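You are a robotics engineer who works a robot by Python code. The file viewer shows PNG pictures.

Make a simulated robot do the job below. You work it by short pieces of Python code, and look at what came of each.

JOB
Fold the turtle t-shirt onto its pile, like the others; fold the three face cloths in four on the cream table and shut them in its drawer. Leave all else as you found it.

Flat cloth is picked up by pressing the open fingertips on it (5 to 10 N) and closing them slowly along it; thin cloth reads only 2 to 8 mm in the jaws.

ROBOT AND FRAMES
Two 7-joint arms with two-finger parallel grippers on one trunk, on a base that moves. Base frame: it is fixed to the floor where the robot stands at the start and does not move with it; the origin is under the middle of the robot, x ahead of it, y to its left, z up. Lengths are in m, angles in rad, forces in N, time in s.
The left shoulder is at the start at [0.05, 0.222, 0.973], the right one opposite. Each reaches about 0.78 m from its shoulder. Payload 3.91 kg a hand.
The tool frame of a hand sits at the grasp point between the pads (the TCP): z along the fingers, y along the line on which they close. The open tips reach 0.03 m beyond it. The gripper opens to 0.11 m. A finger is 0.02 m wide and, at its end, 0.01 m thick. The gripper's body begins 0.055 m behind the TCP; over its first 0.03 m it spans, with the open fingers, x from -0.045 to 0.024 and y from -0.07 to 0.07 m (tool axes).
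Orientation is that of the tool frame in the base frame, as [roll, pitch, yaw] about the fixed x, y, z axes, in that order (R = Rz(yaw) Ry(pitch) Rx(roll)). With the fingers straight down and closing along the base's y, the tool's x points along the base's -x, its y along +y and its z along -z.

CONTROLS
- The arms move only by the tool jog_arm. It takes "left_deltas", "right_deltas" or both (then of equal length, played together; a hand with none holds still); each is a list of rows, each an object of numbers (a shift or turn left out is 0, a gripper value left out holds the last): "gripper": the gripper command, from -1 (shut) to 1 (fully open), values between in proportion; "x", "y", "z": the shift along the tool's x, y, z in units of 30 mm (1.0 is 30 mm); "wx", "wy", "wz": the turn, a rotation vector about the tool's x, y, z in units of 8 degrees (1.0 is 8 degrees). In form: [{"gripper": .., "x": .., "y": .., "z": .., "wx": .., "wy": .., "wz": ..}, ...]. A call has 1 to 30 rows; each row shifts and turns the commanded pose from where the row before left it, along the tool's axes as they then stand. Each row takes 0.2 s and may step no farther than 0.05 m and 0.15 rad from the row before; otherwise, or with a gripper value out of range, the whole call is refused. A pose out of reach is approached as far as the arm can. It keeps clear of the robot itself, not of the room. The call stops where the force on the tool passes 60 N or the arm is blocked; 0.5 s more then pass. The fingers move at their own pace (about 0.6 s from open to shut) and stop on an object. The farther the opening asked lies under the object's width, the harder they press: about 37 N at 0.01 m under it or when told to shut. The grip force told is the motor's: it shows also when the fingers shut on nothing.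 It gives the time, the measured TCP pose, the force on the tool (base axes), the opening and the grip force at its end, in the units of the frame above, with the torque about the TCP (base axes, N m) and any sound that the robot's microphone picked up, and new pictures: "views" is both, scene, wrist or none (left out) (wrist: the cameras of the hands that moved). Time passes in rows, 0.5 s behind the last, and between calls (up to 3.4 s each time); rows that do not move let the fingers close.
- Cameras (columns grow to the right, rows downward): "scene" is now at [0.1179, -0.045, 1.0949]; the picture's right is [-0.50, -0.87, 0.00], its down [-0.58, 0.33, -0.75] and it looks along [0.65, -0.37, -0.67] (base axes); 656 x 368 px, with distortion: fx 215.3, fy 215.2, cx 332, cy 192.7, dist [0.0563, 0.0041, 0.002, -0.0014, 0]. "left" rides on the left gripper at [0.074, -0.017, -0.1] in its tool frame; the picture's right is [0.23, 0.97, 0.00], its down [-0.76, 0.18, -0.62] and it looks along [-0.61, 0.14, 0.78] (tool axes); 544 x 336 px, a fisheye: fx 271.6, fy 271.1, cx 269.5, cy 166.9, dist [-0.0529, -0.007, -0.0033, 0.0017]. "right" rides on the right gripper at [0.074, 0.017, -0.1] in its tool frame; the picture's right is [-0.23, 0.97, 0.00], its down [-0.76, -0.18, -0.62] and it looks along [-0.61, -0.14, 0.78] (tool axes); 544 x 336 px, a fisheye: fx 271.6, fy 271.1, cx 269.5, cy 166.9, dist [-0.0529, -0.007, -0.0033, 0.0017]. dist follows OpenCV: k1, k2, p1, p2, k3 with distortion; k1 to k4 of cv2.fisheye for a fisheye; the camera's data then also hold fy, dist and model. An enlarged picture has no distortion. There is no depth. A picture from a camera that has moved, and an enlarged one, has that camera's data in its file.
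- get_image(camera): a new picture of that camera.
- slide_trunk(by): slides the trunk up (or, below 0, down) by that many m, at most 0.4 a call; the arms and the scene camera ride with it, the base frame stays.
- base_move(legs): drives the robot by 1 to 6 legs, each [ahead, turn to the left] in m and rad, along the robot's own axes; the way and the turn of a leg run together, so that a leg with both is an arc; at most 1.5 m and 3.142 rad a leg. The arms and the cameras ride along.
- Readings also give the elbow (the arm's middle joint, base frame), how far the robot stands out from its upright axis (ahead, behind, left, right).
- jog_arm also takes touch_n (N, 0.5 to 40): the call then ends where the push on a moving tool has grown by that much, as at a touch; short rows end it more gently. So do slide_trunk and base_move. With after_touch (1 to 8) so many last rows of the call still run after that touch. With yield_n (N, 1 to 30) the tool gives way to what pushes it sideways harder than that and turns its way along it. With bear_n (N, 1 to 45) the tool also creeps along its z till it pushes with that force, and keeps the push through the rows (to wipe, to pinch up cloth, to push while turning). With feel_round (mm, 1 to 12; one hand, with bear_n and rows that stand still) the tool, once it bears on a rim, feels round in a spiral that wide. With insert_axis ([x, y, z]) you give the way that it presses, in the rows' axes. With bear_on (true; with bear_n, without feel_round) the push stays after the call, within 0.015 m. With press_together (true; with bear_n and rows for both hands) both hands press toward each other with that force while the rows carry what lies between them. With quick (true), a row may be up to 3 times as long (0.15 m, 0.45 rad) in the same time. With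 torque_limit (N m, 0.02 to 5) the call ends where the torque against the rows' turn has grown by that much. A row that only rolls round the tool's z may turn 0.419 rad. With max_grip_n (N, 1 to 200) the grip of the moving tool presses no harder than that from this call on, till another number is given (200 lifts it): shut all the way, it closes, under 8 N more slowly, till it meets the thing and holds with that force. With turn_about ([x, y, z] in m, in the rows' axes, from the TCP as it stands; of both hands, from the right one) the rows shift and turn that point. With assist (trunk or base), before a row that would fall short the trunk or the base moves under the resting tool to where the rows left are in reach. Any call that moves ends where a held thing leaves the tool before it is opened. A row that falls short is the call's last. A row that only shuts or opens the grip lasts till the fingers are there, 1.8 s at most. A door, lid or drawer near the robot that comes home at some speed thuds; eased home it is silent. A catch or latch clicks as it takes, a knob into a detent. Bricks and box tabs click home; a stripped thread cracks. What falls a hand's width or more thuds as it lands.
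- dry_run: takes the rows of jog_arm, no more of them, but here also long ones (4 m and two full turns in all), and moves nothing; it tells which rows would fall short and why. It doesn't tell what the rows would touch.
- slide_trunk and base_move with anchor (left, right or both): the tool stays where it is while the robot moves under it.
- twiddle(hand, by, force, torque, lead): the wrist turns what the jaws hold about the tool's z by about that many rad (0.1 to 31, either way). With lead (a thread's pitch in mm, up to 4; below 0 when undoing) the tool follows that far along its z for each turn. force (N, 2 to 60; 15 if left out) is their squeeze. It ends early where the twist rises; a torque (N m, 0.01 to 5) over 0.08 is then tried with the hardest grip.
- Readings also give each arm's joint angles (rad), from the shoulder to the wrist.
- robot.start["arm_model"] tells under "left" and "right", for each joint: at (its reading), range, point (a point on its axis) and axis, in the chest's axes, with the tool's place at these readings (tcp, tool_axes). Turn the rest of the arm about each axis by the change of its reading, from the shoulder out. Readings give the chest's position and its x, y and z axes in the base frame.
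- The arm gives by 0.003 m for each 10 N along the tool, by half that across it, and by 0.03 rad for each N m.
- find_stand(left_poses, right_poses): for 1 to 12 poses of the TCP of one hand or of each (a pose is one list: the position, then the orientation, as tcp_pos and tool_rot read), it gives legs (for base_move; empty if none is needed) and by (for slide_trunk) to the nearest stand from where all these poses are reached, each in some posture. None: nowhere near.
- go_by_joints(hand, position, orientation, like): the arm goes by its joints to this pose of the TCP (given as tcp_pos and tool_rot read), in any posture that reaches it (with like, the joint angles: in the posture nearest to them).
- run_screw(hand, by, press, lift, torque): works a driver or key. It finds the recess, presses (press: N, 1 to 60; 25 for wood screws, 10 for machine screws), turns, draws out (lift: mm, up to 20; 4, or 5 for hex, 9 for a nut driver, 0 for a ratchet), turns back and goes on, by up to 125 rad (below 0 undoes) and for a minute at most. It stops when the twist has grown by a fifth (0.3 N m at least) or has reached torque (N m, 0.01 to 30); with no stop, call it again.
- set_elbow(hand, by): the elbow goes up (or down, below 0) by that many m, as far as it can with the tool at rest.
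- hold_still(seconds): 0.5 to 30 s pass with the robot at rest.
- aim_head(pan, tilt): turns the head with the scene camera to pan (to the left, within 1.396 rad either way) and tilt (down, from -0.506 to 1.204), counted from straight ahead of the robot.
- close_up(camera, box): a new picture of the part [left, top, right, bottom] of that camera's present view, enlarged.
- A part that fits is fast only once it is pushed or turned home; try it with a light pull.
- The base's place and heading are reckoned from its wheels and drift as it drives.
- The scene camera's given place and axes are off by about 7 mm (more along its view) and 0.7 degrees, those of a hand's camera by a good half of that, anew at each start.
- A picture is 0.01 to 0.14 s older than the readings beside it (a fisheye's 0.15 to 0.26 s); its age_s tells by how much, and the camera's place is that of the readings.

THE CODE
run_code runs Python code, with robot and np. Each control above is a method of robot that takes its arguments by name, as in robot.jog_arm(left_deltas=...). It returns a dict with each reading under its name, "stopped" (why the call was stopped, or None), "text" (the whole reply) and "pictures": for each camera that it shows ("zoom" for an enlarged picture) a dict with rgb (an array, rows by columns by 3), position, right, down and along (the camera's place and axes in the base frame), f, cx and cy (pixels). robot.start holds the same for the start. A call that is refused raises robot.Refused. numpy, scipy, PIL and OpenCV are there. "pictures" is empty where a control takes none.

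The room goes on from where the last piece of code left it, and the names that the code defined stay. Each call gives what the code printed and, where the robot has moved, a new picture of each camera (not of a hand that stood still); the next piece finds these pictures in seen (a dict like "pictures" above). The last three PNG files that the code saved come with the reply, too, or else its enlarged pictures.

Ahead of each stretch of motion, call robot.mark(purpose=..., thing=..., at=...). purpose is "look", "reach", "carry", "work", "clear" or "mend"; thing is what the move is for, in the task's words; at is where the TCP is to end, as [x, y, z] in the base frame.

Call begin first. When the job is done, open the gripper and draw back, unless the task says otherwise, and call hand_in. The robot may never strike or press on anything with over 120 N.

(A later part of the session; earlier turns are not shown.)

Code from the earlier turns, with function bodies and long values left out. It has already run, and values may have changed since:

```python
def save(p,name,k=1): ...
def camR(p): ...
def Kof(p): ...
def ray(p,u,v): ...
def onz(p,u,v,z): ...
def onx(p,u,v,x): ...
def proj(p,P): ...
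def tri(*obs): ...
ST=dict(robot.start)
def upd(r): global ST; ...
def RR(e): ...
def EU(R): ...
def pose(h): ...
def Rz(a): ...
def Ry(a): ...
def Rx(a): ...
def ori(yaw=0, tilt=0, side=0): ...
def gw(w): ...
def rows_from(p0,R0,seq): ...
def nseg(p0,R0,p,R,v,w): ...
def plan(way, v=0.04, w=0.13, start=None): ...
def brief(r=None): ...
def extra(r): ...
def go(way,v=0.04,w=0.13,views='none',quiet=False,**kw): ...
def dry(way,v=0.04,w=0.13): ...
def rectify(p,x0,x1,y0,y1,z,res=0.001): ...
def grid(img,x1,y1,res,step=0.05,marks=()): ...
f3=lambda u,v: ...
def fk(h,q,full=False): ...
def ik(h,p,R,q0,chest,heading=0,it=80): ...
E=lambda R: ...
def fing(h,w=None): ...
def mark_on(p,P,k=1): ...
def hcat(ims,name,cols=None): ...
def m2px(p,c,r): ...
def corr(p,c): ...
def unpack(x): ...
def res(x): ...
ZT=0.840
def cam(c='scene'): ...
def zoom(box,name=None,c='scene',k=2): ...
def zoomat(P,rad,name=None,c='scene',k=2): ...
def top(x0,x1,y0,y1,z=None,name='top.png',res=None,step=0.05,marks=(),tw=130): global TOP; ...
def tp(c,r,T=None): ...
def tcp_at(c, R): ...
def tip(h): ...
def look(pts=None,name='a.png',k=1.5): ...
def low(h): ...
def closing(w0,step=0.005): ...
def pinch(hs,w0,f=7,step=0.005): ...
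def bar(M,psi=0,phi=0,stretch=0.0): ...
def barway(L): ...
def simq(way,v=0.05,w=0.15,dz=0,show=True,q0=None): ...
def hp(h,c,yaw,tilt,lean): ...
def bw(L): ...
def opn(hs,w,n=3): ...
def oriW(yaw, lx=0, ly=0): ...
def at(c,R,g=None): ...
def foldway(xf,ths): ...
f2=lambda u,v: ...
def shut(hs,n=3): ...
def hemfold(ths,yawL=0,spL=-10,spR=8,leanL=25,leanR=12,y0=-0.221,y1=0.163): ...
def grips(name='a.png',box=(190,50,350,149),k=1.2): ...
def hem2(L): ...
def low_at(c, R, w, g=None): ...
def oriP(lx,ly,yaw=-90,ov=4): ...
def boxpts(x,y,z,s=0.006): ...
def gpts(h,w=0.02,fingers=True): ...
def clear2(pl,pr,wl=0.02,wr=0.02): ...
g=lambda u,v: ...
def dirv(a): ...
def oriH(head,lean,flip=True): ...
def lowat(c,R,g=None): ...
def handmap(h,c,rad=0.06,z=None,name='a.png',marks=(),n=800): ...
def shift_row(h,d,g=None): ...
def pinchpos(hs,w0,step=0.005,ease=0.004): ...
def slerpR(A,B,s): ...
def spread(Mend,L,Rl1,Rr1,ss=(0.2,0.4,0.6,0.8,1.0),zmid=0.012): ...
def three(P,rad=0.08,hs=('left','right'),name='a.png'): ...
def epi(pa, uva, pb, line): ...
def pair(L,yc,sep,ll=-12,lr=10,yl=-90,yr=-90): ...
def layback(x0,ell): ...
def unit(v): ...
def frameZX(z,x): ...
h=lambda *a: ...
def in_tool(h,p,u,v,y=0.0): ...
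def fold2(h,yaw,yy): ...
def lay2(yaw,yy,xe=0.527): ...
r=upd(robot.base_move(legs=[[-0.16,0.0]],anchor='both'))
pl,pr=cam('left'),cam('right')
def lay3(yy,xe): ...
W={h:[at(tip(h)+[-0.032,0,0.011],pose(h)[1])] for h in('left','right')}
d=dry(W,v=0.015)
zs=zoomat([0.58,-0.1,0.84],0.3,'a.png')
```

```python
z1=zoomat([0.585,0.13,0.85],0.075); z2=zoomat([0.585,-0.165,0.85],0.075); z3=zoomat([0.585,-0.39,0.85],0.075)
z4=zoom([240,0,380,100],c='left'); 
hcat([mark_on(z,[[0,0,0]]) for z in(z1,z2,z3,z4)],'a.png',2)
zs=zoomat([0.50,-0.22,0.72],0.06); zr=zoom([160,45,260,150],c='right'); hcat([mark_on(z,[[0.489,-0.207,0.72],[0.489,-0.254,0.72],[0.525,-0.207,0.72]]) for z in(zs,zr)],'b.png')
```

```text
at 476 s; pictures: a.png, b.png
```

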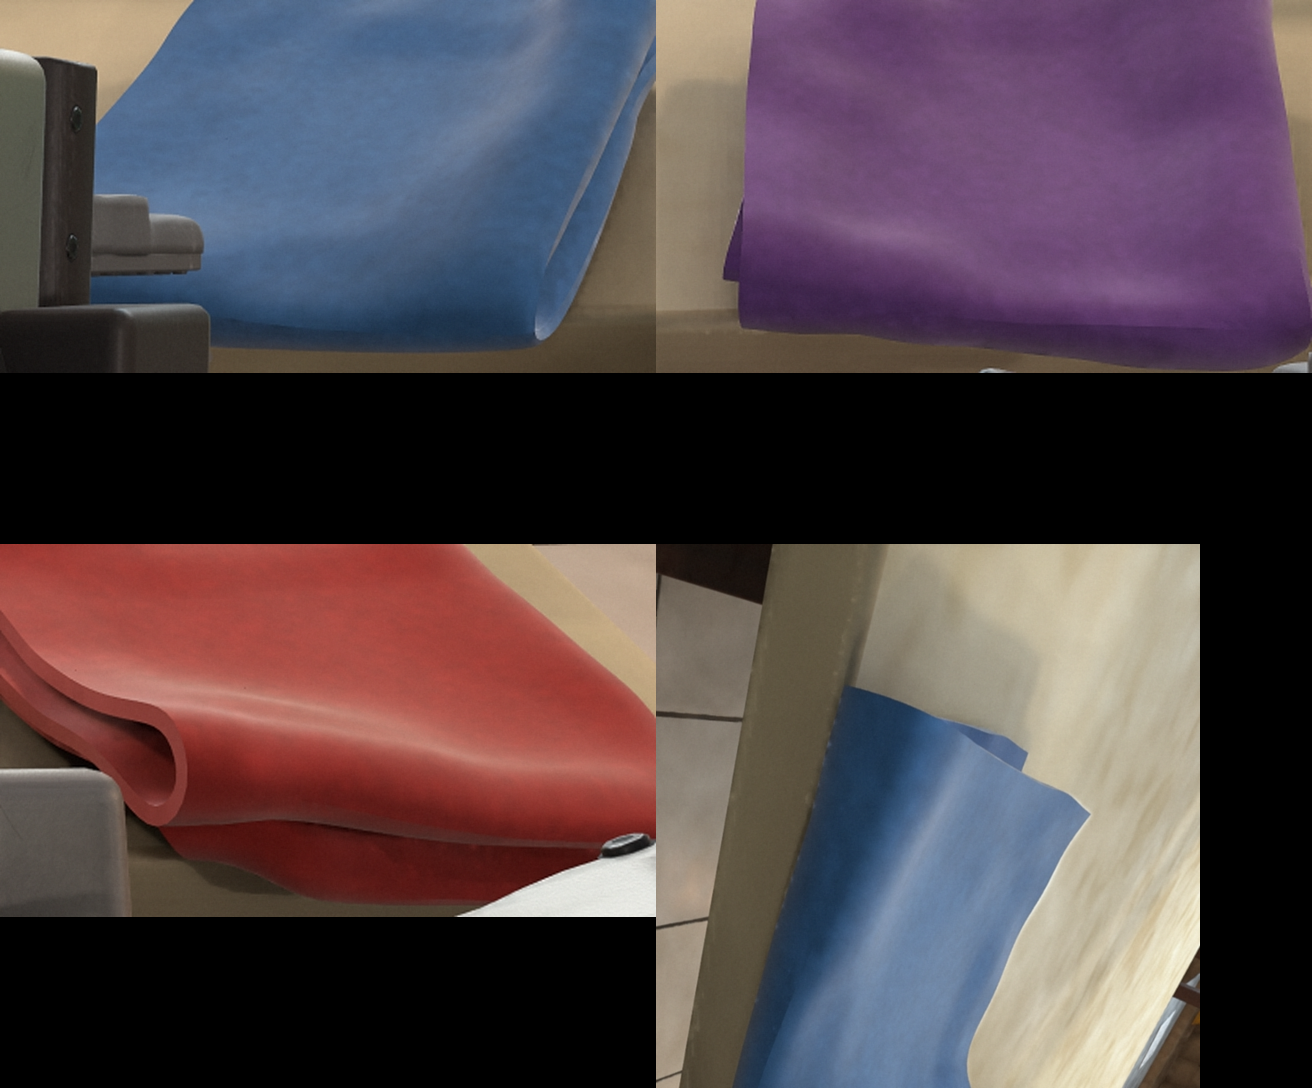

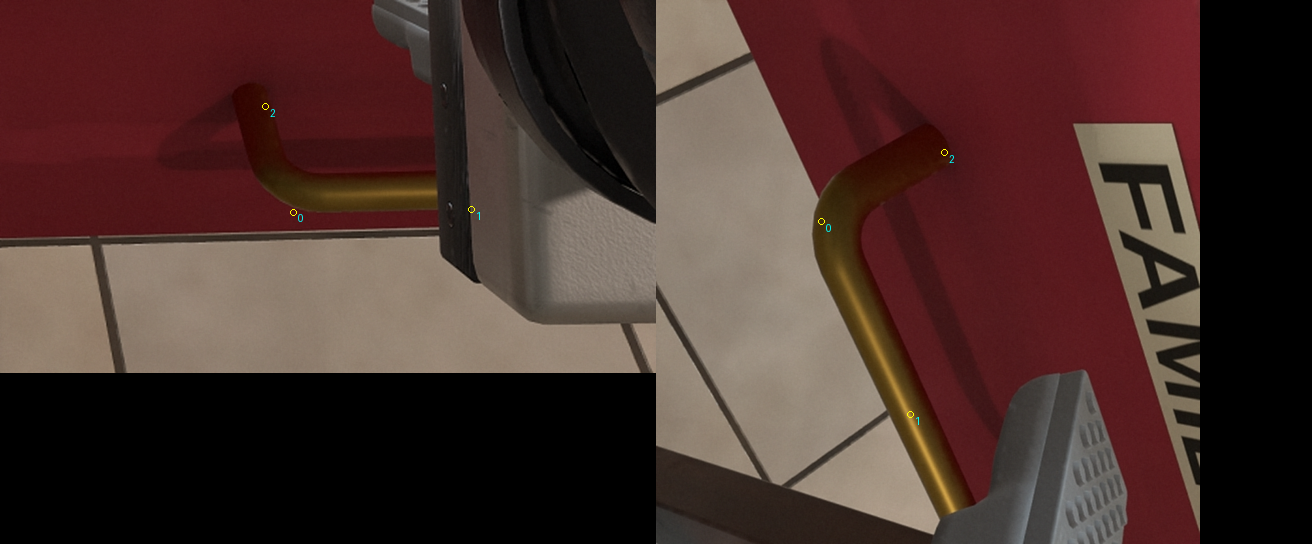

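```python
print('blue corners',onz(z4,1027-656,753-544,ZT+0.005),onz(z4,1090-656,814-544,ZT+0.013),onz(z4,847-656,687-544,ZT+0.006))
print('post base',tri((zs,249,97),(zr,936-656,140)))
for uv in[(330,192),(380,191),(430,190)]: print('bar',epi(zs,uv,zr,[(838-656,250),(880-656,350),(920-656,435),(957-656,510)]))
H=np.array([0.4925,-0.25,0.722])
Rh=oriW(-90,35,0); Rh2=oriW(-90,28,0)
W={'right':[at(H-Rh[:,2]*0.05,Rh),at(H+Rh[:,2]*0.016,Rh),at(H+Rh[:,2]*0.016-[0.24,0,0],Rh)]}
d=dry(W,v=0.03); simq(W)
```

```text
blue corners [0.6356 0.1854 0.845 ] [0.6951 0.1698 0.853 ] [0.5259 0.1942 0.846 ]
post base (array([ 0.5061, -0.1964,  0.7447]), [0.0003, 0.0003])
bar (array([ 0.4776, -0.2114,  0.7411]), np.float64(0.4))
bar (array([ 0.4757, -0.2233,  0.7435]), np.float64(0.4))
bar (array([ 0.4752, -0.2358,  0.7442]), np.float64(0.3))
15 right hand would fall short: row 14, 15 (row 14: joint 3, 5 at its end (1 is at the shoulder); short by 0.02 m and 0.0 rad; another posture of the arm reaches the last pose; with assist the robot looks for a place from which the rows are in reach)
right 0 [ 1.82  0.64 -2.27  2.03 -2.54  1.    0.26] 0.0001
right 3 [ 1.63  0.53 -2.32  1.63 -2.41  0.72  0.12] 0.0
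right 6 [ 1.59  0.72 -2.36  2.18 -2.78  1.08  0.41] 0.0
right 8 [ 1.65  0.54 -2.53  2.42 -2.78  1.33  0.72] 0.0281
at 476 s; pictures: scene
```

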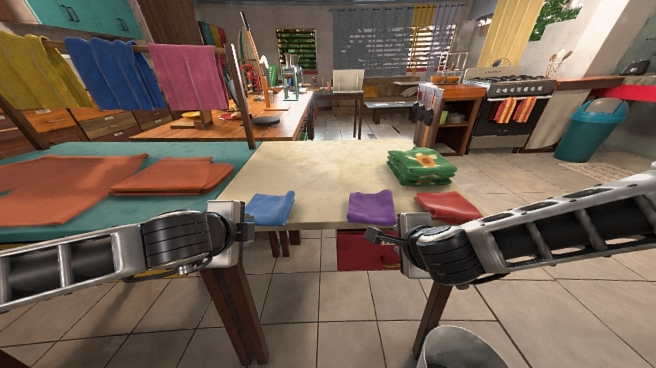

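```python
zr0=zr; Rh=oriW(-90,36,0)
W={'right':[at([0.445,-0.248,0.775],Rh,gw(0.03))]}
d=dry(W,v=0.02)
robot.mark(purpose='reach',thing='drawer handle',at=[0.48,-0.25,0.74])
go(W,v=0.02); look(name='b.png'); zr=zoomat([0.495,-0.235,0.73],0.05,c='right'); 
hcat([mark_on(z,[[0.489,-0.207,0.72],[0.489,-0.254,0.72],[0.525,-0.207,0.72]],1.5) for z in(zr,)],'a.png')
```

```text
5 every row is in reach
  > right joints allow a turn about the tool's z of: [3.84, -3.316]
  > stops so far: 1
t=477.6 stop=None base=[-0.054, -0.0661, -0.017] trunk=[-0.0563, -0.0655, 1.0744]
 left p=[0.4415, 0.1301, 0.904] rot=[2.231, 0.003, 1.567] F=[-2.0, 1.9, 2.6] w=0.0405 gf=0.2 elbow=[0.17, 0.393, 1.021]
 right p=[0.428, -0.2483, 0.7993] rot=[2.517, -0.002, 1.569] F=[-2.5, -0.7, 0.7] w=0.0305 gf=0.1 elbow=[0.218, -0.479, 1.096]
at 478 s; pictures: scene, right, b.png, a.png
```

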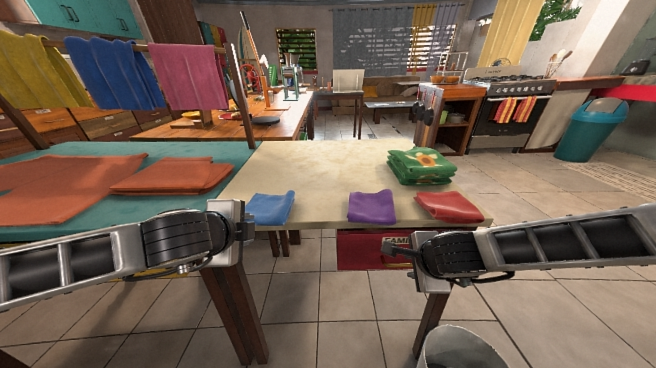

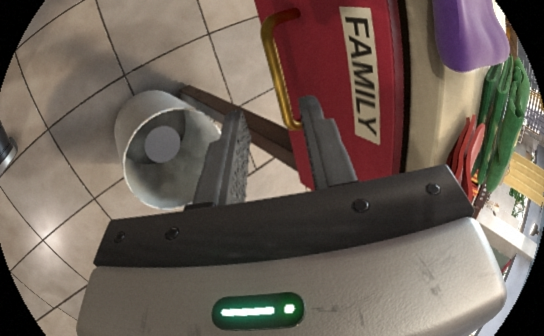

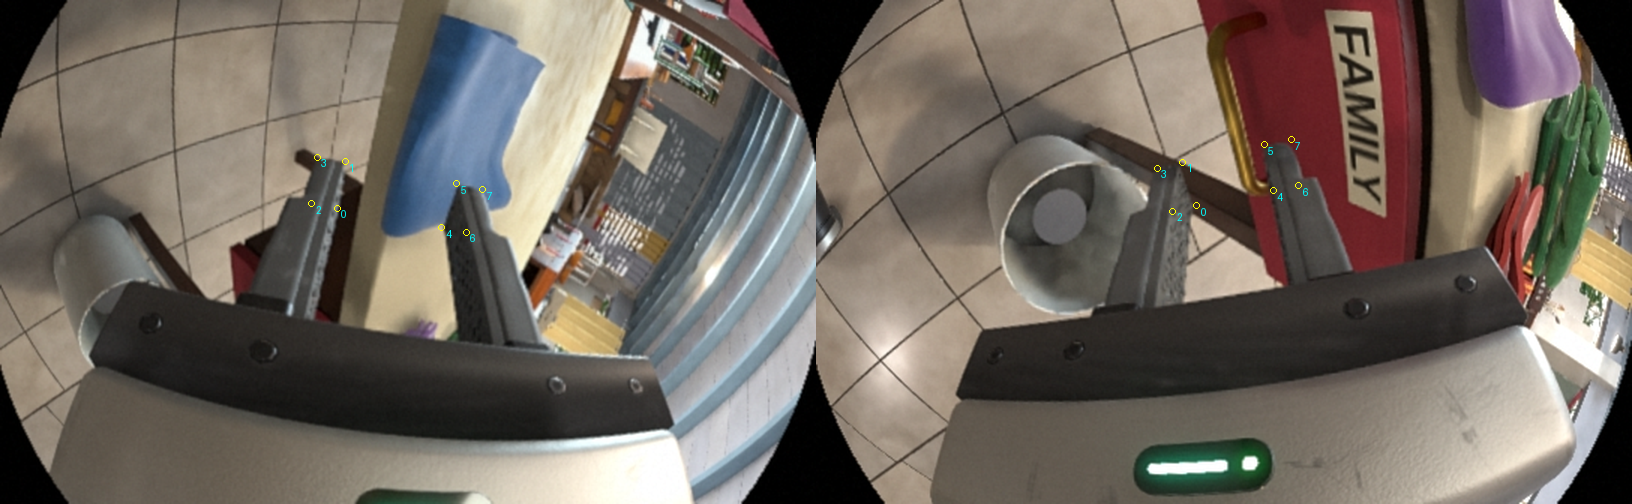

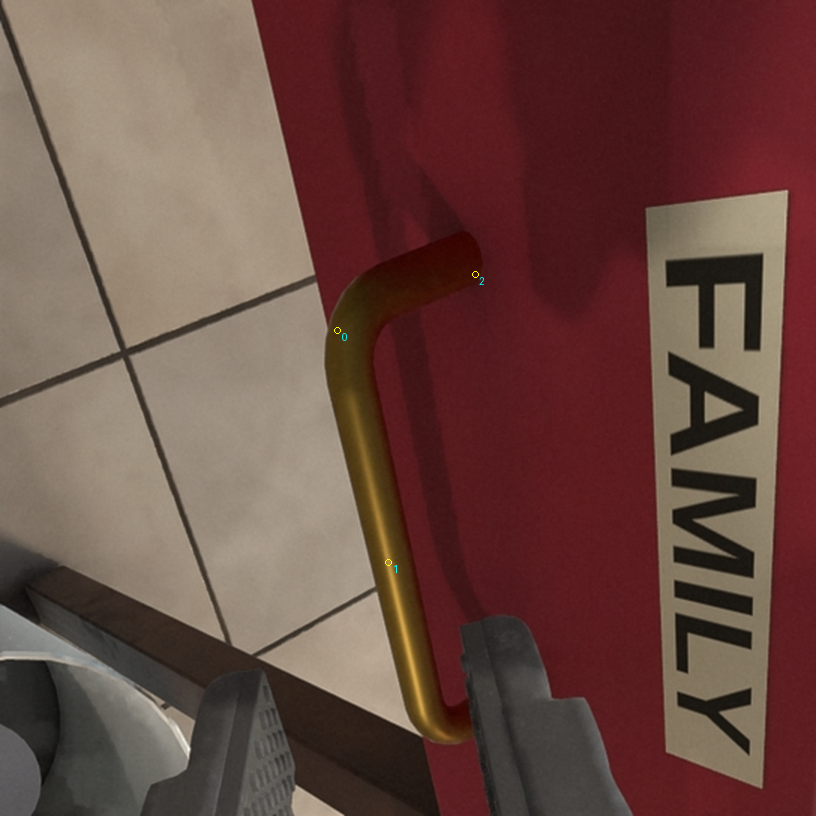

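```python
k=lambda u,v:((u+.5)/1.5-.5,(v+.5)/1.5-.5)
print('label',tri((zr,*k(645,207)),(zr0,1073-656,123)),tri((zr,*k(788,190)),(zr0,1172-656,123)))
print('post',tri((zr,*k(467,257)),(zr0,936-656,140)))
BL=[(838-656,250),(880-656,350),(920-656,435),(957-656,510),(975-656,548)]
for uv in[(352,390),(370,470),(390,555),(410,640)]: print('bar',epi(zr,k(*uv),zr0,BL))
Pl=tri((zr,*k(645,207)),(zr0,1073-656,123))[0]
print('post by plane',onx(zr,*k(467,257),Pl[0]), 'far bend', onx(zr,*k(440,728),Pl[0]-0.031))
```

```text
label (array([ 0.5205, -0.1987,  0.7688]), [0.0004, 0.0004]) (array([ 0.5212, -0.199 ,  0.7939]), [0.0004, 0.0004])
post (array([ 0.524 , -0.2038,  0.7199]), [0.0002, 0.0002])
bar (array([ 0.4908, -0.2185,  0.7179]), np.float64(0.1))
bar (array([ 0.4854, -0.2317,  0.7262]), np.float64(0.1))
bar (array([ 0.484 , -0.2487,  0.7288]), np.float64(0.4))
bar (array([ 0.4846, -0.2691,  0.7285]), np.float64(0.3))
post by plane [ 0.5205 -0.203   0.7236] far bend [ 0.4895 -0.2964  0.7258]
at 478 s; pictures: none, as the robot has not moved
```

```python
H=np.array([0.4878,-0.25,0.7235])
for L,dz in[(32,0),(28,0)]:
    Rh=oriW(-90,L,0); G=H+Rh[:,2]*0.013
    W={'right':[at(G-Rh[:,2]*0.035,Rh),at(G,Rh),at(G+[-0.24,-0.003,0],Rh)]}
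    d=dry(W,v=[0.03,0.03,0.02])
Rh=oriW(-90,32,0); G=H+Rh[:,2]*0.013; R2=oriW(-90,15,0)
W={'right':[at(G-Rh[:,2]*0.035,Rh),at(G,Rh),at(H+R2[:,2]*0.013+[-0.24,-0.003,0],R2)]}; d=dry(W,v=[0.03,0.03,0.02])
print(ST['right_joint angles'],ST['stands out'])
```

```text
17 right hand would fall short: row 17 (row 17: joint 3, 5 at its end (1 is at the shoulder); short by 0.02 m and 0.017 rad; another posture of the arm reaches the last pose; with assist the robot looks for a place from which the rows are in reach)
17 every row is in reach
16 every row is in reach
[1.712, 0.735, -2.178, 1.997, -2.424, 0.979, 0.073] [0.54, 0.29, 0.52, 0.48]
at 478 s; pictures: scene
```

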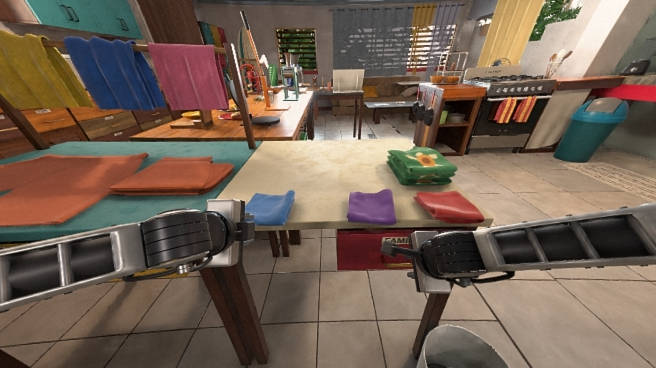

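```python
H=np.array([0.4878,-0.255,0.7235]); Rh=Rz(0.7)@oriW(-90,30,0); G=H+Rh[:,2]*0.013
W={'right':[at(G-Rh[:,2]*0.036,Rh,gw(0.026)),at(G,Rh)]}
d=dry({'right':W['right']+[at(G+[-0.23,-0.003,0],Rh)]},v=[0.02,0.015,0.02])
if 'every row' in d['text']:
    robot.mark(purpose='reach',thing='drawer handle',at=[float(t) for t in W['right'][-1][0]])
    r=go(W,v=[0.02,0.012])
    if not r['stopped'] and np.linalg.norm(ST['right_force'])<8:
        shut(['right'],3); brief()
    look(name='b.png'); save(zoom((190,30,350,180),c='right'),'a.png',1.3)
```

```text
18 every row is in reach
  > right joints allow a turn about the tool's z of: [4.014, -3.142]
  > stops so far: 1
t=479.1 stop=None base=[-0.054, -0.0661, -0.017] trunk=[-0.0563, -0.0655, 1.0749]
 left p=[0.4417, 0.1302, 0.9044] rot=[2.231, 0.002, 1.567] F=[-1.8, 1.5, 2.4] w=0.0405 gf=0.0 elbow=[0.17, 0.393, 1.021]
 right p=[0.4794, -0.2547, 0.7385] rot=[2.613, 0.005, 1.581] F=[-1.7, -1.3, -1.3] w=0.0254 gf=0.1 elbow=[0.244, -0.444, 1.07]
t=480.1 stop=None base=[-0.054, -0.0661, -0.017] trunk=[-0.0563, -0.0655, 1.0748]
 left p=[0.4416, 0.1302, 0.9038] rot=[2.231, 0.002, 1.567] F=[-1.9, 1.7, 2.2] w=0.0405 gf=0.0 elbow=[0.17, 0.393, 1.021]
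 right p=[0.4801, -0.2549, 0.7393] rot=[2.609, 0.009, 1.585] F=[0.4, 0.2, 2.1] w=0.0097 gf=37.1 elbow=[0.244, -0.445, 1.07]
at 480 s; pictures: scene, right, b.png, a.png
```

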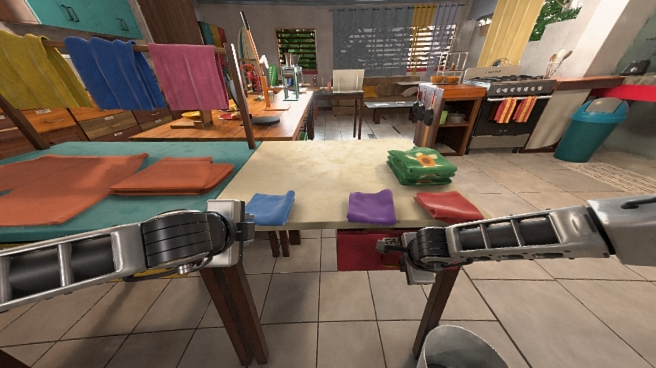

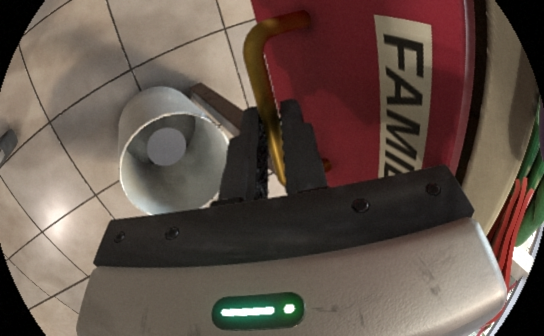

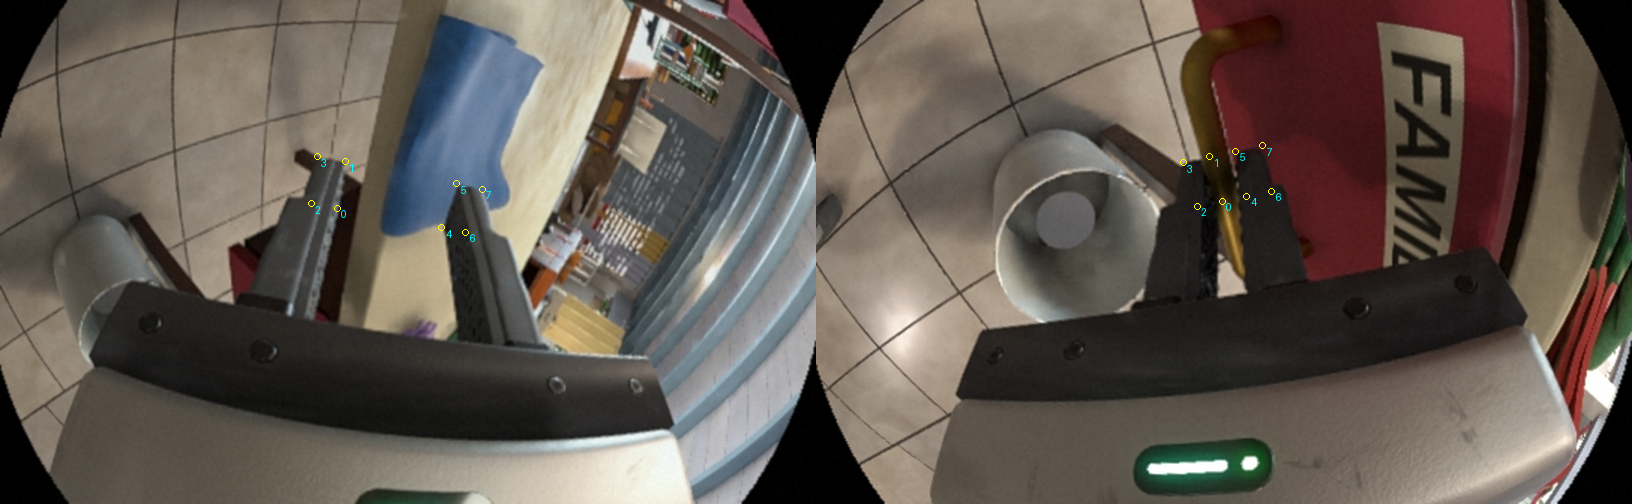

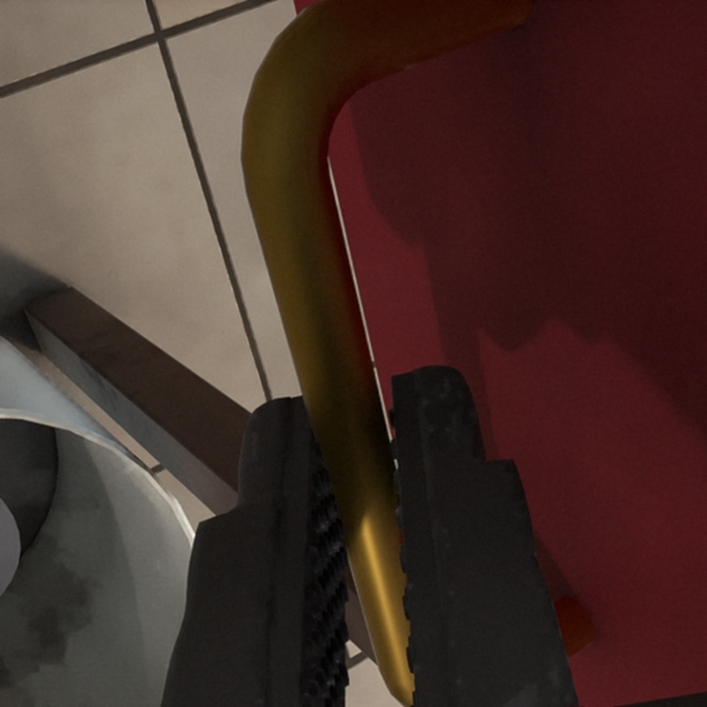

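```python
p,R=pose('right'); D=-dirv(0.7); HP0=(p.copy(),R.copy())
steps=[0.006,0.012]+[0.018]*11+[0.01,0.004]
rows=[shift_row('right',D*s) for s in steps]
robot.mark(purpose='work',thing='pull the drawer open',at=[float(t) for t in p+D*sum(steps)])
r=upd(robot.jog_arm(right_deltas=rows,yield_n=8)); extra(r); brief(r)
save(cam(),'s.png',2); look(name='b.png')
```

```text
> right joints allow a turn about the tool's z of: [2.793, -3.491]
  > stops so far: 1
t=483.6 stop=None base=[-0.054, -0.066, -0.017] trunk=[-0.0561, -0.0653, 1.0748]
 left p=[0.4418, 0.1305, 0.9037] rot=[2.231, 0.003, 1.567] F=[-2.2, 1.4, 2.4] w=0.0405 gf=0.2 elbow=[0.17, 0.393, 1.021]
 right p=[0.2503, -0.2573, 0.7401] rot=[2.604, 0.011, 1.585] F=[3.3, 4.4, 2.1] w=0.0097 gf=37.1 elbow=[0.177, -0.516, 1.028]
at 484 s; pictures: scene, right, s.png, b.png
```

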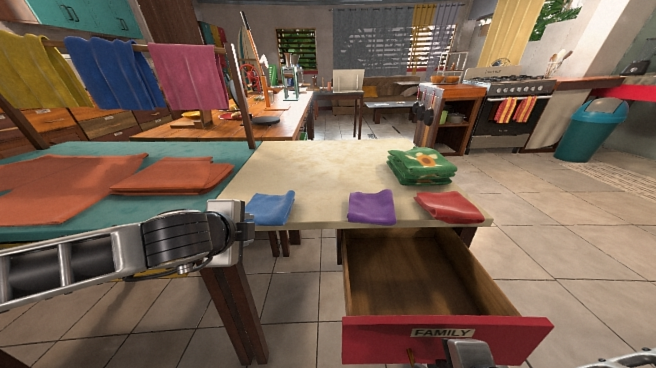

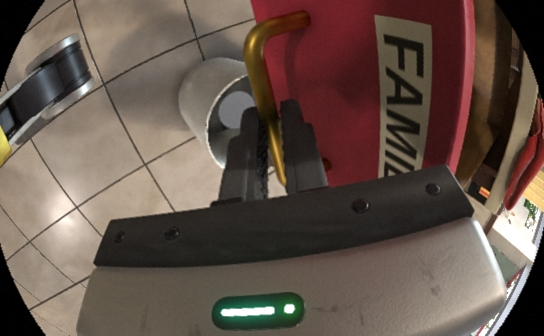

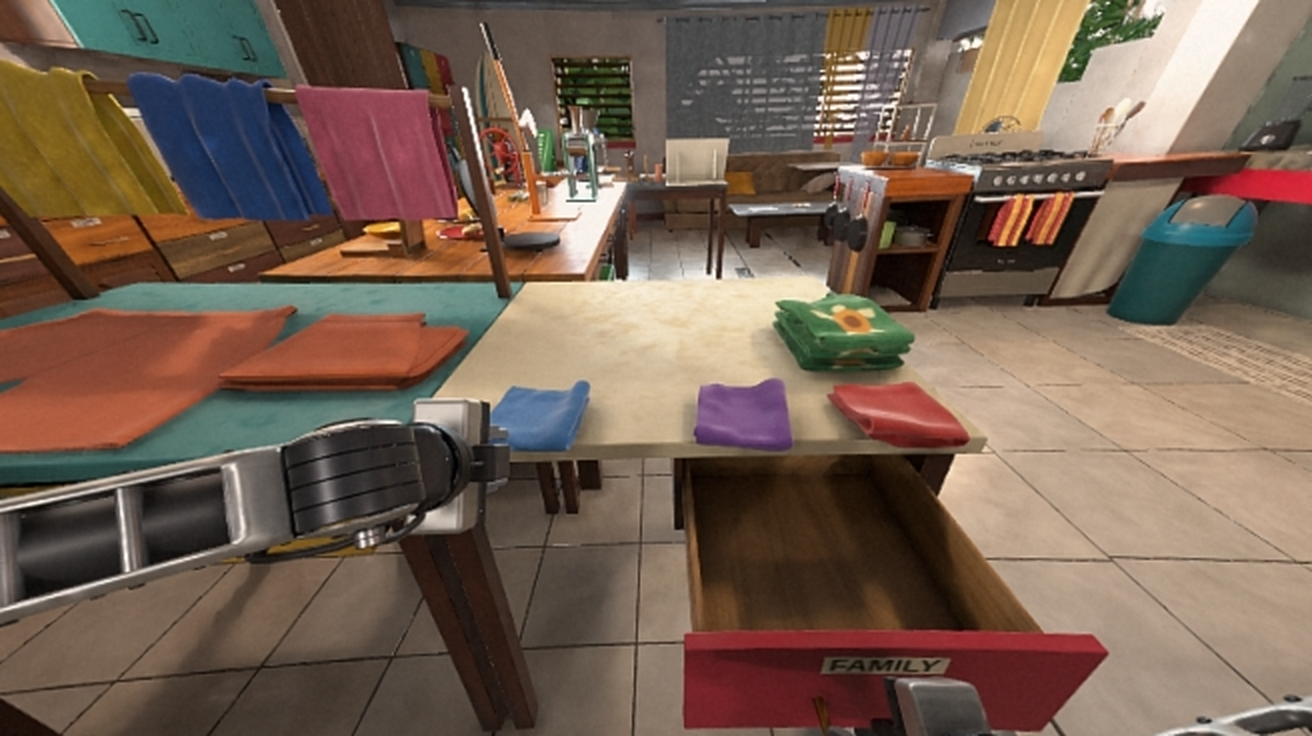

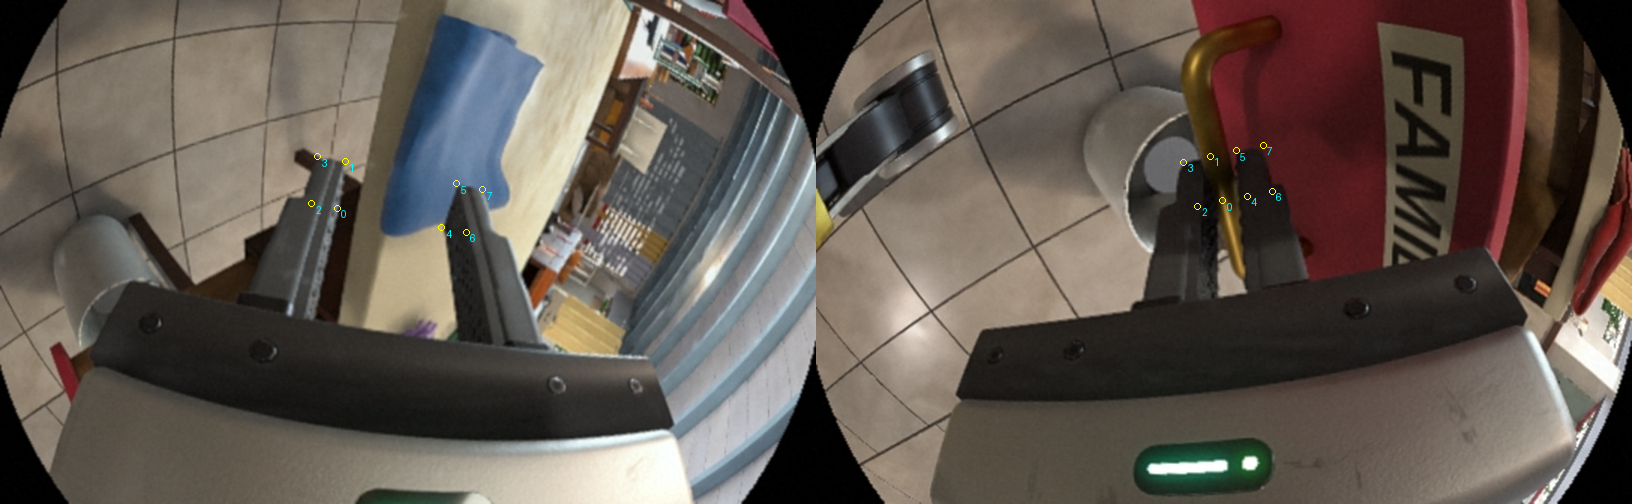

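```python
zd=zoom([325,215,565,368]); 
def bright(p,g=0.55):
    q=dict(p); q['rgb']=(255*(p['rgb']/255.)**g).astype(np.uint8); return q
save(bright(zd),'a.png',2)
zr=zoom([420,0,544,200],c='right'); zl=zoom([20,120,260,290],c='left'); hcat([mark_on(bright(z),[[0,0,0]],1.4) for z in(zl,zr)],'b.png')
```

```text
at 484 s; pictures: a.png, b.png
```

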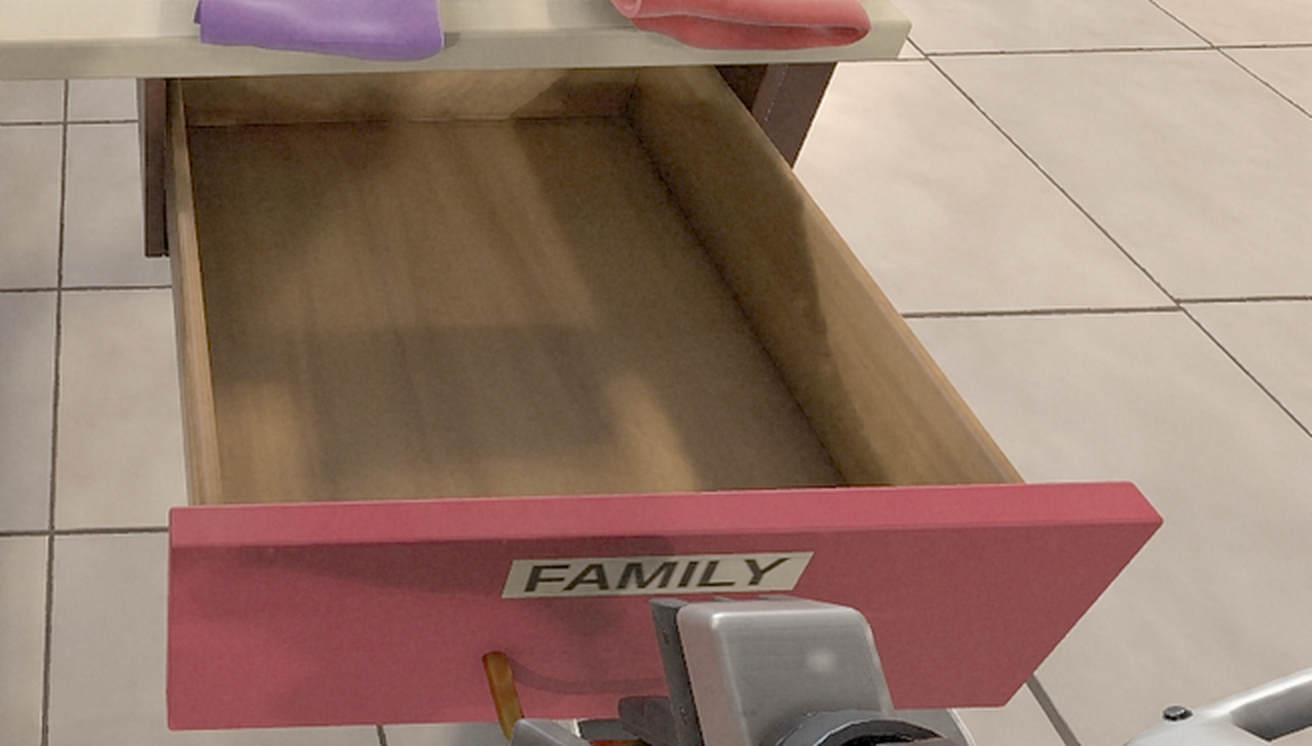

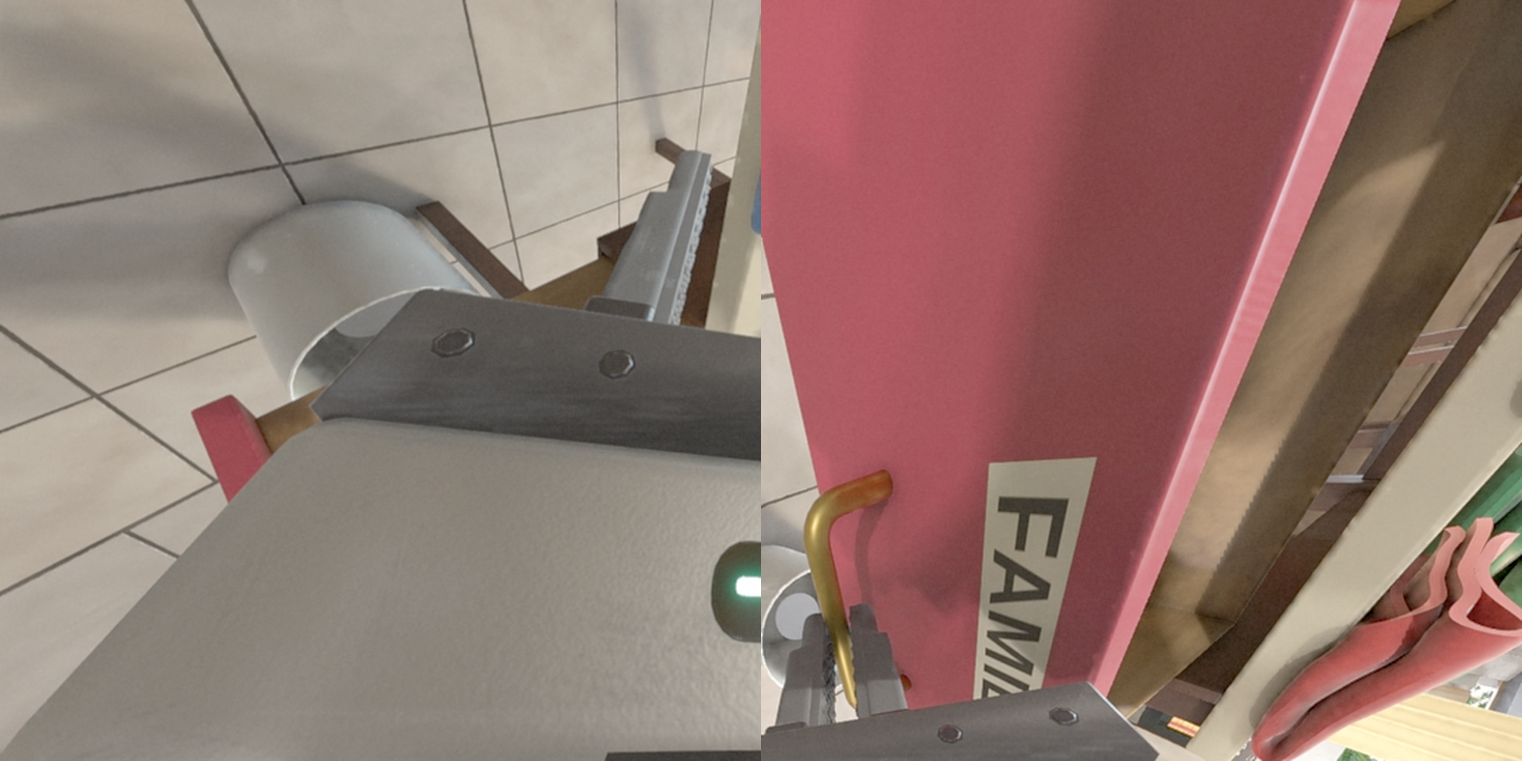

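```python
q=lambda u,v:(u/2-.25,v/2-.25)
print('label',onx(zd,*q(512,561),0.2912),onx(zd,*q(502,597),0.2907),'post',onx(zd,*q(496,660),0.291))
for n,uv,x in[('TL',(169,546),0.289),('TR',(1163,521),0.293),('BL',(168,729),0.289),('BR',(1002,704),0.293)]: print(n,onx(zd,*q(*uv),x))
zt=onx(zd,*q(169,546),0.289)[2]
print('top back edge',onz(zd,*q(170,508),zt),onz(zd,*q(1130,482),zt))
for zw in(0.78,0.79,0.80):
    print(zw,'left wall in',onz(zd,*q(222,500),zw),onz(zd,*q(183,85),zw),'out',onz(zd,*q(189,500),zw),'right in',onz(zd,*q(995,483),zw),onz(zd,*q(700,70),zw),'out',onz(zd,*q(1025,483),zw))
for zf in(0.65,0.66,0.67,0.68):
    print(zf,'floor right',onz(zd,*q(845,485),zf),onz(zd,*q(628,116),zf))
print(zd['position'])
```

```text
label [ 0.2912 -0.1975  0.8037] [ 0.2907 -0.1978  0.7801] post [ 0.291  -0.2036  0.7323]
TL [ 0.289  -0.075   0.8203]
TR [ 0.293  -0.4222  0.821 ]
BL [ 0.289  -0.076   0.6822]
BR [ 0.293  -0.421   0.6856]
top back edge [ 0.3022 -0.0759  0.8203] [ 0.3073 -0.4224  0.8203]
0.78 left wall in [ 0.3279 -0.0981  0.78  ] [ 0.5755 -0.0962  0.78  ] out [ 0.3281 -0.085   0.78  ] right in [ 0.3309 -0.4064  0.78  ] [ 0.5827 -0.4053  0.78  ] out [ 0.3307 -0.4182  0.78  ]
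0.79 left wall in [ 0.3222 -0.0973  0.79  ] [ 0.564  -0.0954  0.79  ] out [ 0.3224 -0.0845  0.79  ] right in [ 0.3251 -0.3984  0.79  ] [ 0.571  -0.3973  0.79  ] out [ 0.325  -0.4099  0.79  ]
0.8 left wall in [ 0.3165 -0.0964  0.8   ] [ 0.5525 -0.0946  0.8   ] out [ 0.3166 -0.084   0.8   ] right in [ 0.3193 -0.3903  0.8   ] [ 0.5594 -0.3892  0.8   ] out [ 0.3192 -0.4016  0.8   ]
0.65 floor right [ 0.4061 -0.4331  0.65  ] [ 0.684 -0.433  0.65 ]
0.66 floor right [ 0.4003 -0.4264  0.66  ] [ 0.6732 -0.4264  0.66  ]
0.67 floor right [ 0.3945 -0.4198  0.67  ] [ 0.6624 -0.4197  0.67  ]
0.68 floor right [ 0.3887 -0.4131  0.68  ] [ 0.6517 -0.4131  0.68  ]
[ 0.0829 -0.062   1.2084]
at 484 s; pictures: none, as the robot has not moved
```

```python
p,R=pose('right'); Hb=tip('right')-R[:,2]*0.013; R2=Rz(0.7)@oriW(-90,21,0)
W={'right':[at(Hb+D*0.04+R2[:,2]*0.013,R2)]}
d=dry(W,v=0.005)
if 'every row' in d['text']:
    robot.mark(purpose='work',thing='pull the drawer open',at=[float(t) for t in W['right'][-1][0]])
    r=go(W,v=0.005,touch_n=12); print(tip('right'),Hb)
    zd=zoom([325,215,585,368]); save(bright(zd),'a.png',2)
```

```text
8 every row is in reach
  > right joints allow a turn about the tool's z of: [3.665, -3.491]
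  > stops so far: 1
t=485.6 stop=None base=[-0.054, -0.0661, -0.017] trunk=[-0.0562, -0.0655, 1.0757]
 left p=[0.4418, 0.1303, 0.9043] rot=[2.231, 0.002, 1.567] F=[-2.7, 2.2, 2.4] w=0.0405 gf=0.1 elbow=[0.17, 0.393, 1.022]
 right p=[0.2134, -0.2579, 0.7423] rot=[2.773, 0.004, 1.588] F=[2.3, 1.2, 3.0] w=0.0097 gf=36.6 elbow=[0.158, -0.529, 1.021]
[ 0.2242 -0.2578  0.7143] [ 0.259  -0.2573  0.7255]
at 486 s; pictures: scene, right, a.png
```

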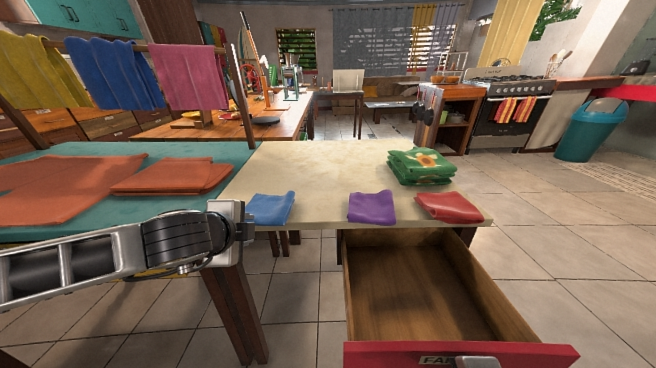

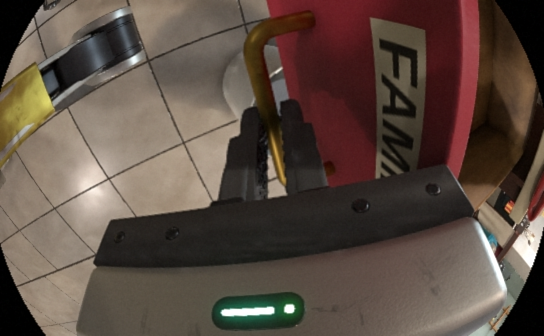

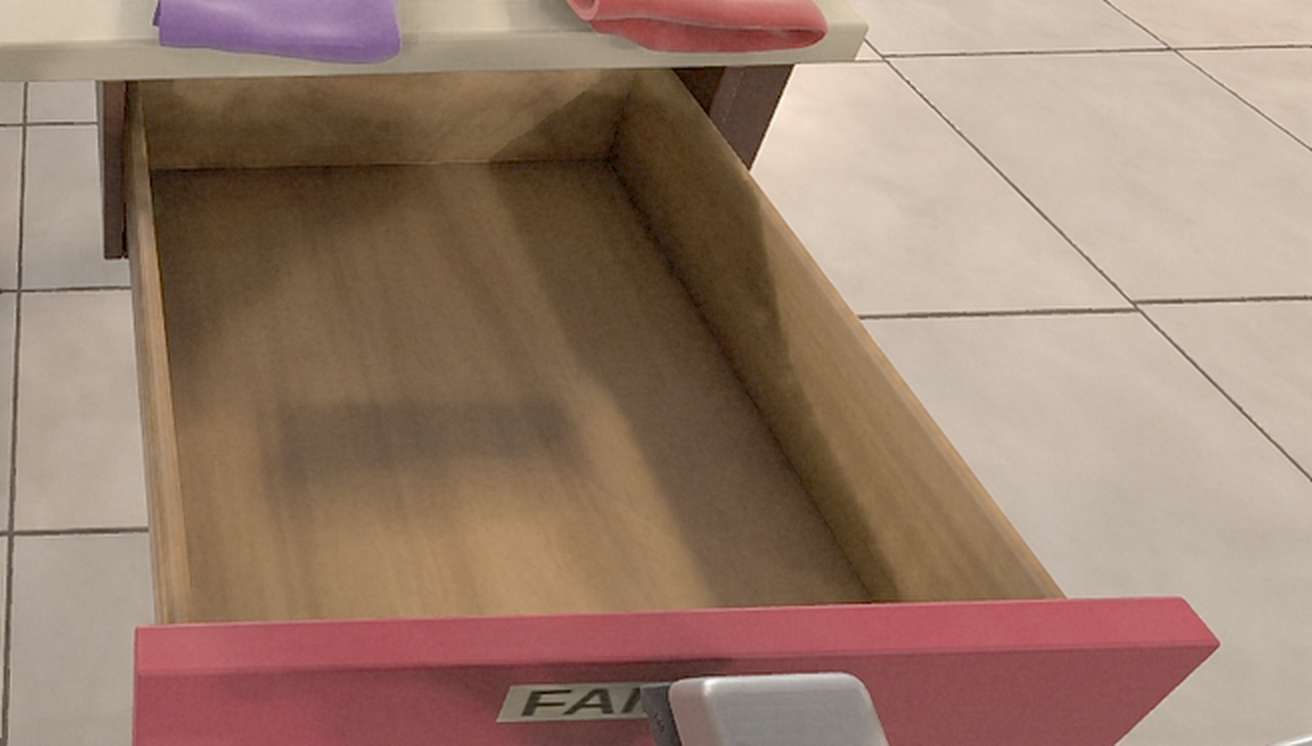

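```python
zo=zoom([325,215,565,368]); o1,d1=ray(zo,*q(628,116)); o2,d2=ray(zd,*q(612,158))
for zf in(0.66,0.68,0.70,0.72): print(zf,onz(zo,*q(628,116),zf),onz(zd,*q(612,158),zf))
HP1=pose('right'); R=HP1[1]; t=tip('right'); Rg=oriW(-90,55,0)
W={'right':[at(t-R[:,2]*0.035+[-0.004,0,0],R),at([0.215,-0.255,0.84],oriW(-90,20,0)),at([0.32,-0.23,0.875],oriW(-90,32,0),gw(0.04)),at([0.495,-0.17,0.875],Rg)]}
d=dry(W,v=[0.015,0.03,0.035,0.035])
if 'every row' in d['text']:
    robot.mark(purpose='clear',thing='drawer handle',at=[float(x) for x in W['right'][0][0]])
    opn(['right'],0.024,3)
    robot.mark(purpose='reach',thing='purple face cloth',at=[float(x) for x in W['right'][-1][0]])
    go(W,v=[0.015,0.03,0.035,0.035]); look(name='b.png'); Z=three([0.535,-0.165,0.85],0.07,hs=('right',))
```

```text
0.66 [ 0.674  -0.4271  0.66  ] [ 0.6331 -0.4284  0.66  ]
0.68 [ 0.6525 -0.4138  0.68  ] [ 0.6131 -0.4151  0.68  ]
0.7 [ 0.6309 -0.4005  0.7   ] [ 0.5931 -0.4017  0.7   ]
0.72 [ 0.6094 -0.3872  0.72  ] [ 0.573  -0.3884  0.72  ]
17 right hand would fall short: row 1, 2, 3, 4, 5, 6, 7 (row 1: joint 4 at its end (1 is at the shoulder); short by 0.01 m and 0.0 rad; another posture of the arm reaches the last pose; with assist the robot looks for a place from which the rows are in reach)
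at 486 s; pictures: scene, 985_zoom.png
```

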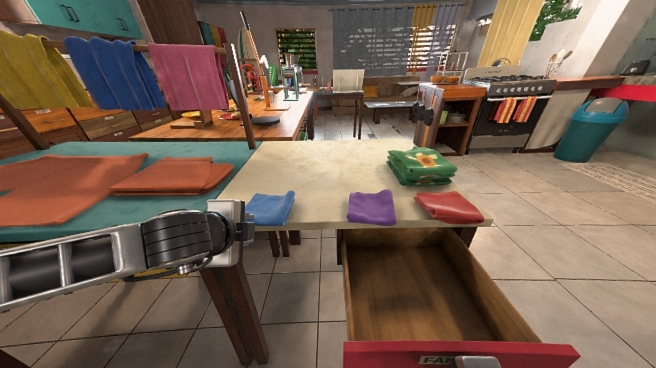

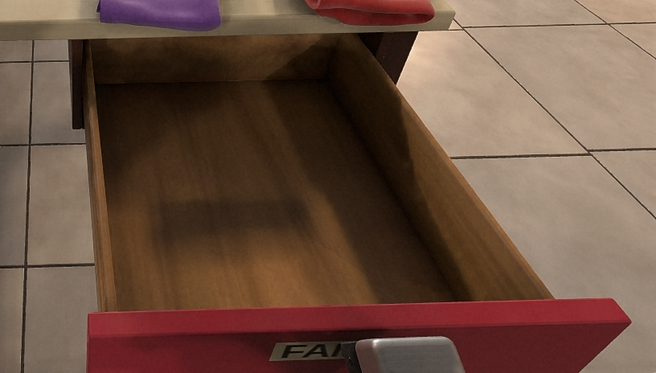

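```python
W={'right':[at([0.217,-0.257,0.747],oriW(-90,13,0)),at([0.213,-0.25,0.84],oriW(-90,5,0)),at([0.33,-0.22,0.878],oriW(-90,22,0),gw(0.04)),at([0.495,-0.17,0.875],Rg)]}
d=dry(W,v=[0.012,0.03,0.035,0.035])
if 'every row' in d['text']:
    robot.mark(purpose='clear',thing='drawer handle',at=[float(x) for x in W['right'][0][0]])
    opn(['right'],0.024,3)
    robot.mark(purpose='reach',thing='purple face cloth',at=[float(x) for x in W['right'][-1][0]])
    go(W,v=[0.012,0.03,0.035,0.035]); look(name='b.png'); Z=three([0.535,-0.165,0.85],0.07,hs=('right',))
```

```text
16 right hand would fall short: row 2, 3, 4, 5, 6, 7 (row 2: joint 4 at its end (1 is at the shoulder); short by 0.013 m and 0.052 rad; another posture of the arm reaches the last pose; with assist the robot looks for a place from which the rows are in reach)
at 486 s; pictures: scene
```

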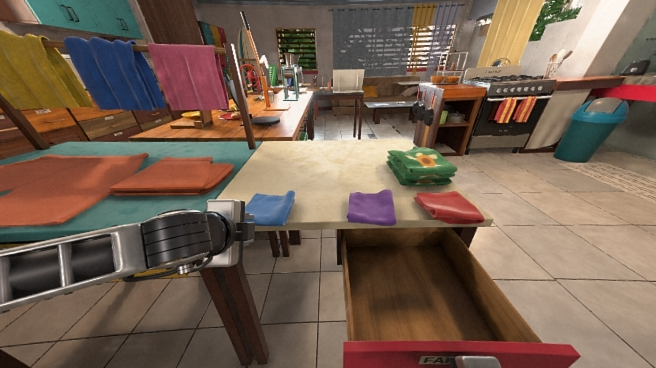

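```python
robot.mark(purpose='clear',thing='drawer handle',at=[float(x) for x in pose('right')[0]+[0,0,0.115]])
opn(['right'],0.028,3); brief()
r=upd(robot.slide_trunk(by=0.115,touch_n=10)); extra(r); brief(r); print(tip('right'))
W={'right':[at([0.33,-0.225,0.865],oriW(-90,30,0),gw(0.04)),at([0.495,-0.17,0.875],Rg)]}
d=dry(W,v=0.035)
if 'every row' in d['text'] and not r['stopped'] and tip('right')[2]>0.823:
    W['right'].insert(0,at(tip('right')+[0.012,0.003,0.014],pose('right')[1]))
    robot.mark(purpose='reach',thing='purple face cloth',at=[float(x) for x in W['right'][-1][0]])
    go(W,v=0.035); look(name='b.png'); Z=three([0.535,-0.165,0.85],0.07,hs=('right',))
```

```text
t=487.4 stop=None base=[-0.054, -0.0661, -0.017] trunk=[-0.0563, -0.0656, 1.0756]
 left p=[0.4416, 0.1302, 0.9039] rot=[2.231, 0.002, 1.567] F=[-2.7, 2.1, 2.5] w=0.0405 gf=0.0 elbow=[0.17, 0.393, 1.022]
 right p=[0.2133, -0.2579, 0.7423] rot=[2.773, 0.004, 1.59] F=[-1.8, 0.9, 0.9] w=0.0278 gf=0.0 elbow=[0.158, -0.529, 1.02]
  > stops so far: 1
t=495.1 stop=None base=[-0.054, -0.0661, -0.017] trunk=[-0.0563, -0.0656, 1.1887]
 left p=[0.4416, 0.13, 1.0186] rot=[2.231, 0.002, 1.567] F=[-1.4, 1.1, 3.1] w=0.0405 gf=0.0 elbow=[0.17, 0.393, 1.135]
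 right p=[0.2133, -0.2581, 0.8573] rot=[2.773, 0.005, 1.59] F=[-3.1, 0.5, 2.2] w=0.0278 gf=0.0 elbow=[0.158, -0.529, 1.135]
[ 0.2241 -0.258   0.8293]
9 every row is in reach
  > right joints allow a turn about the tool's z of: [2.443, -3.84]
  > stops so far: 1
t=497.4 stop=None base=[-0.054, -0.0661, -0.017] trunk=[-0.0564, -0.0659, 1.1903]
 left p=[0.4415, 0.1297, 1.0186] rot=[2.231, 0.002, 1.567] F=[-3.7, 1.2, 2.9] w=0.0405 gf=0.1 elbow=[0.17, 0.393, 1.136]
 right p=[0.4707, -0.1696, 0.8922] rot=[2.18, -0.005, 1.571] F=[-3.1, 0.3, 2.7] w=0.0397 gf=0.1 elbow=[0.271, -0.39, 1.183]
at 497 s; pictures: scene, right, left, b.png, a.png
```

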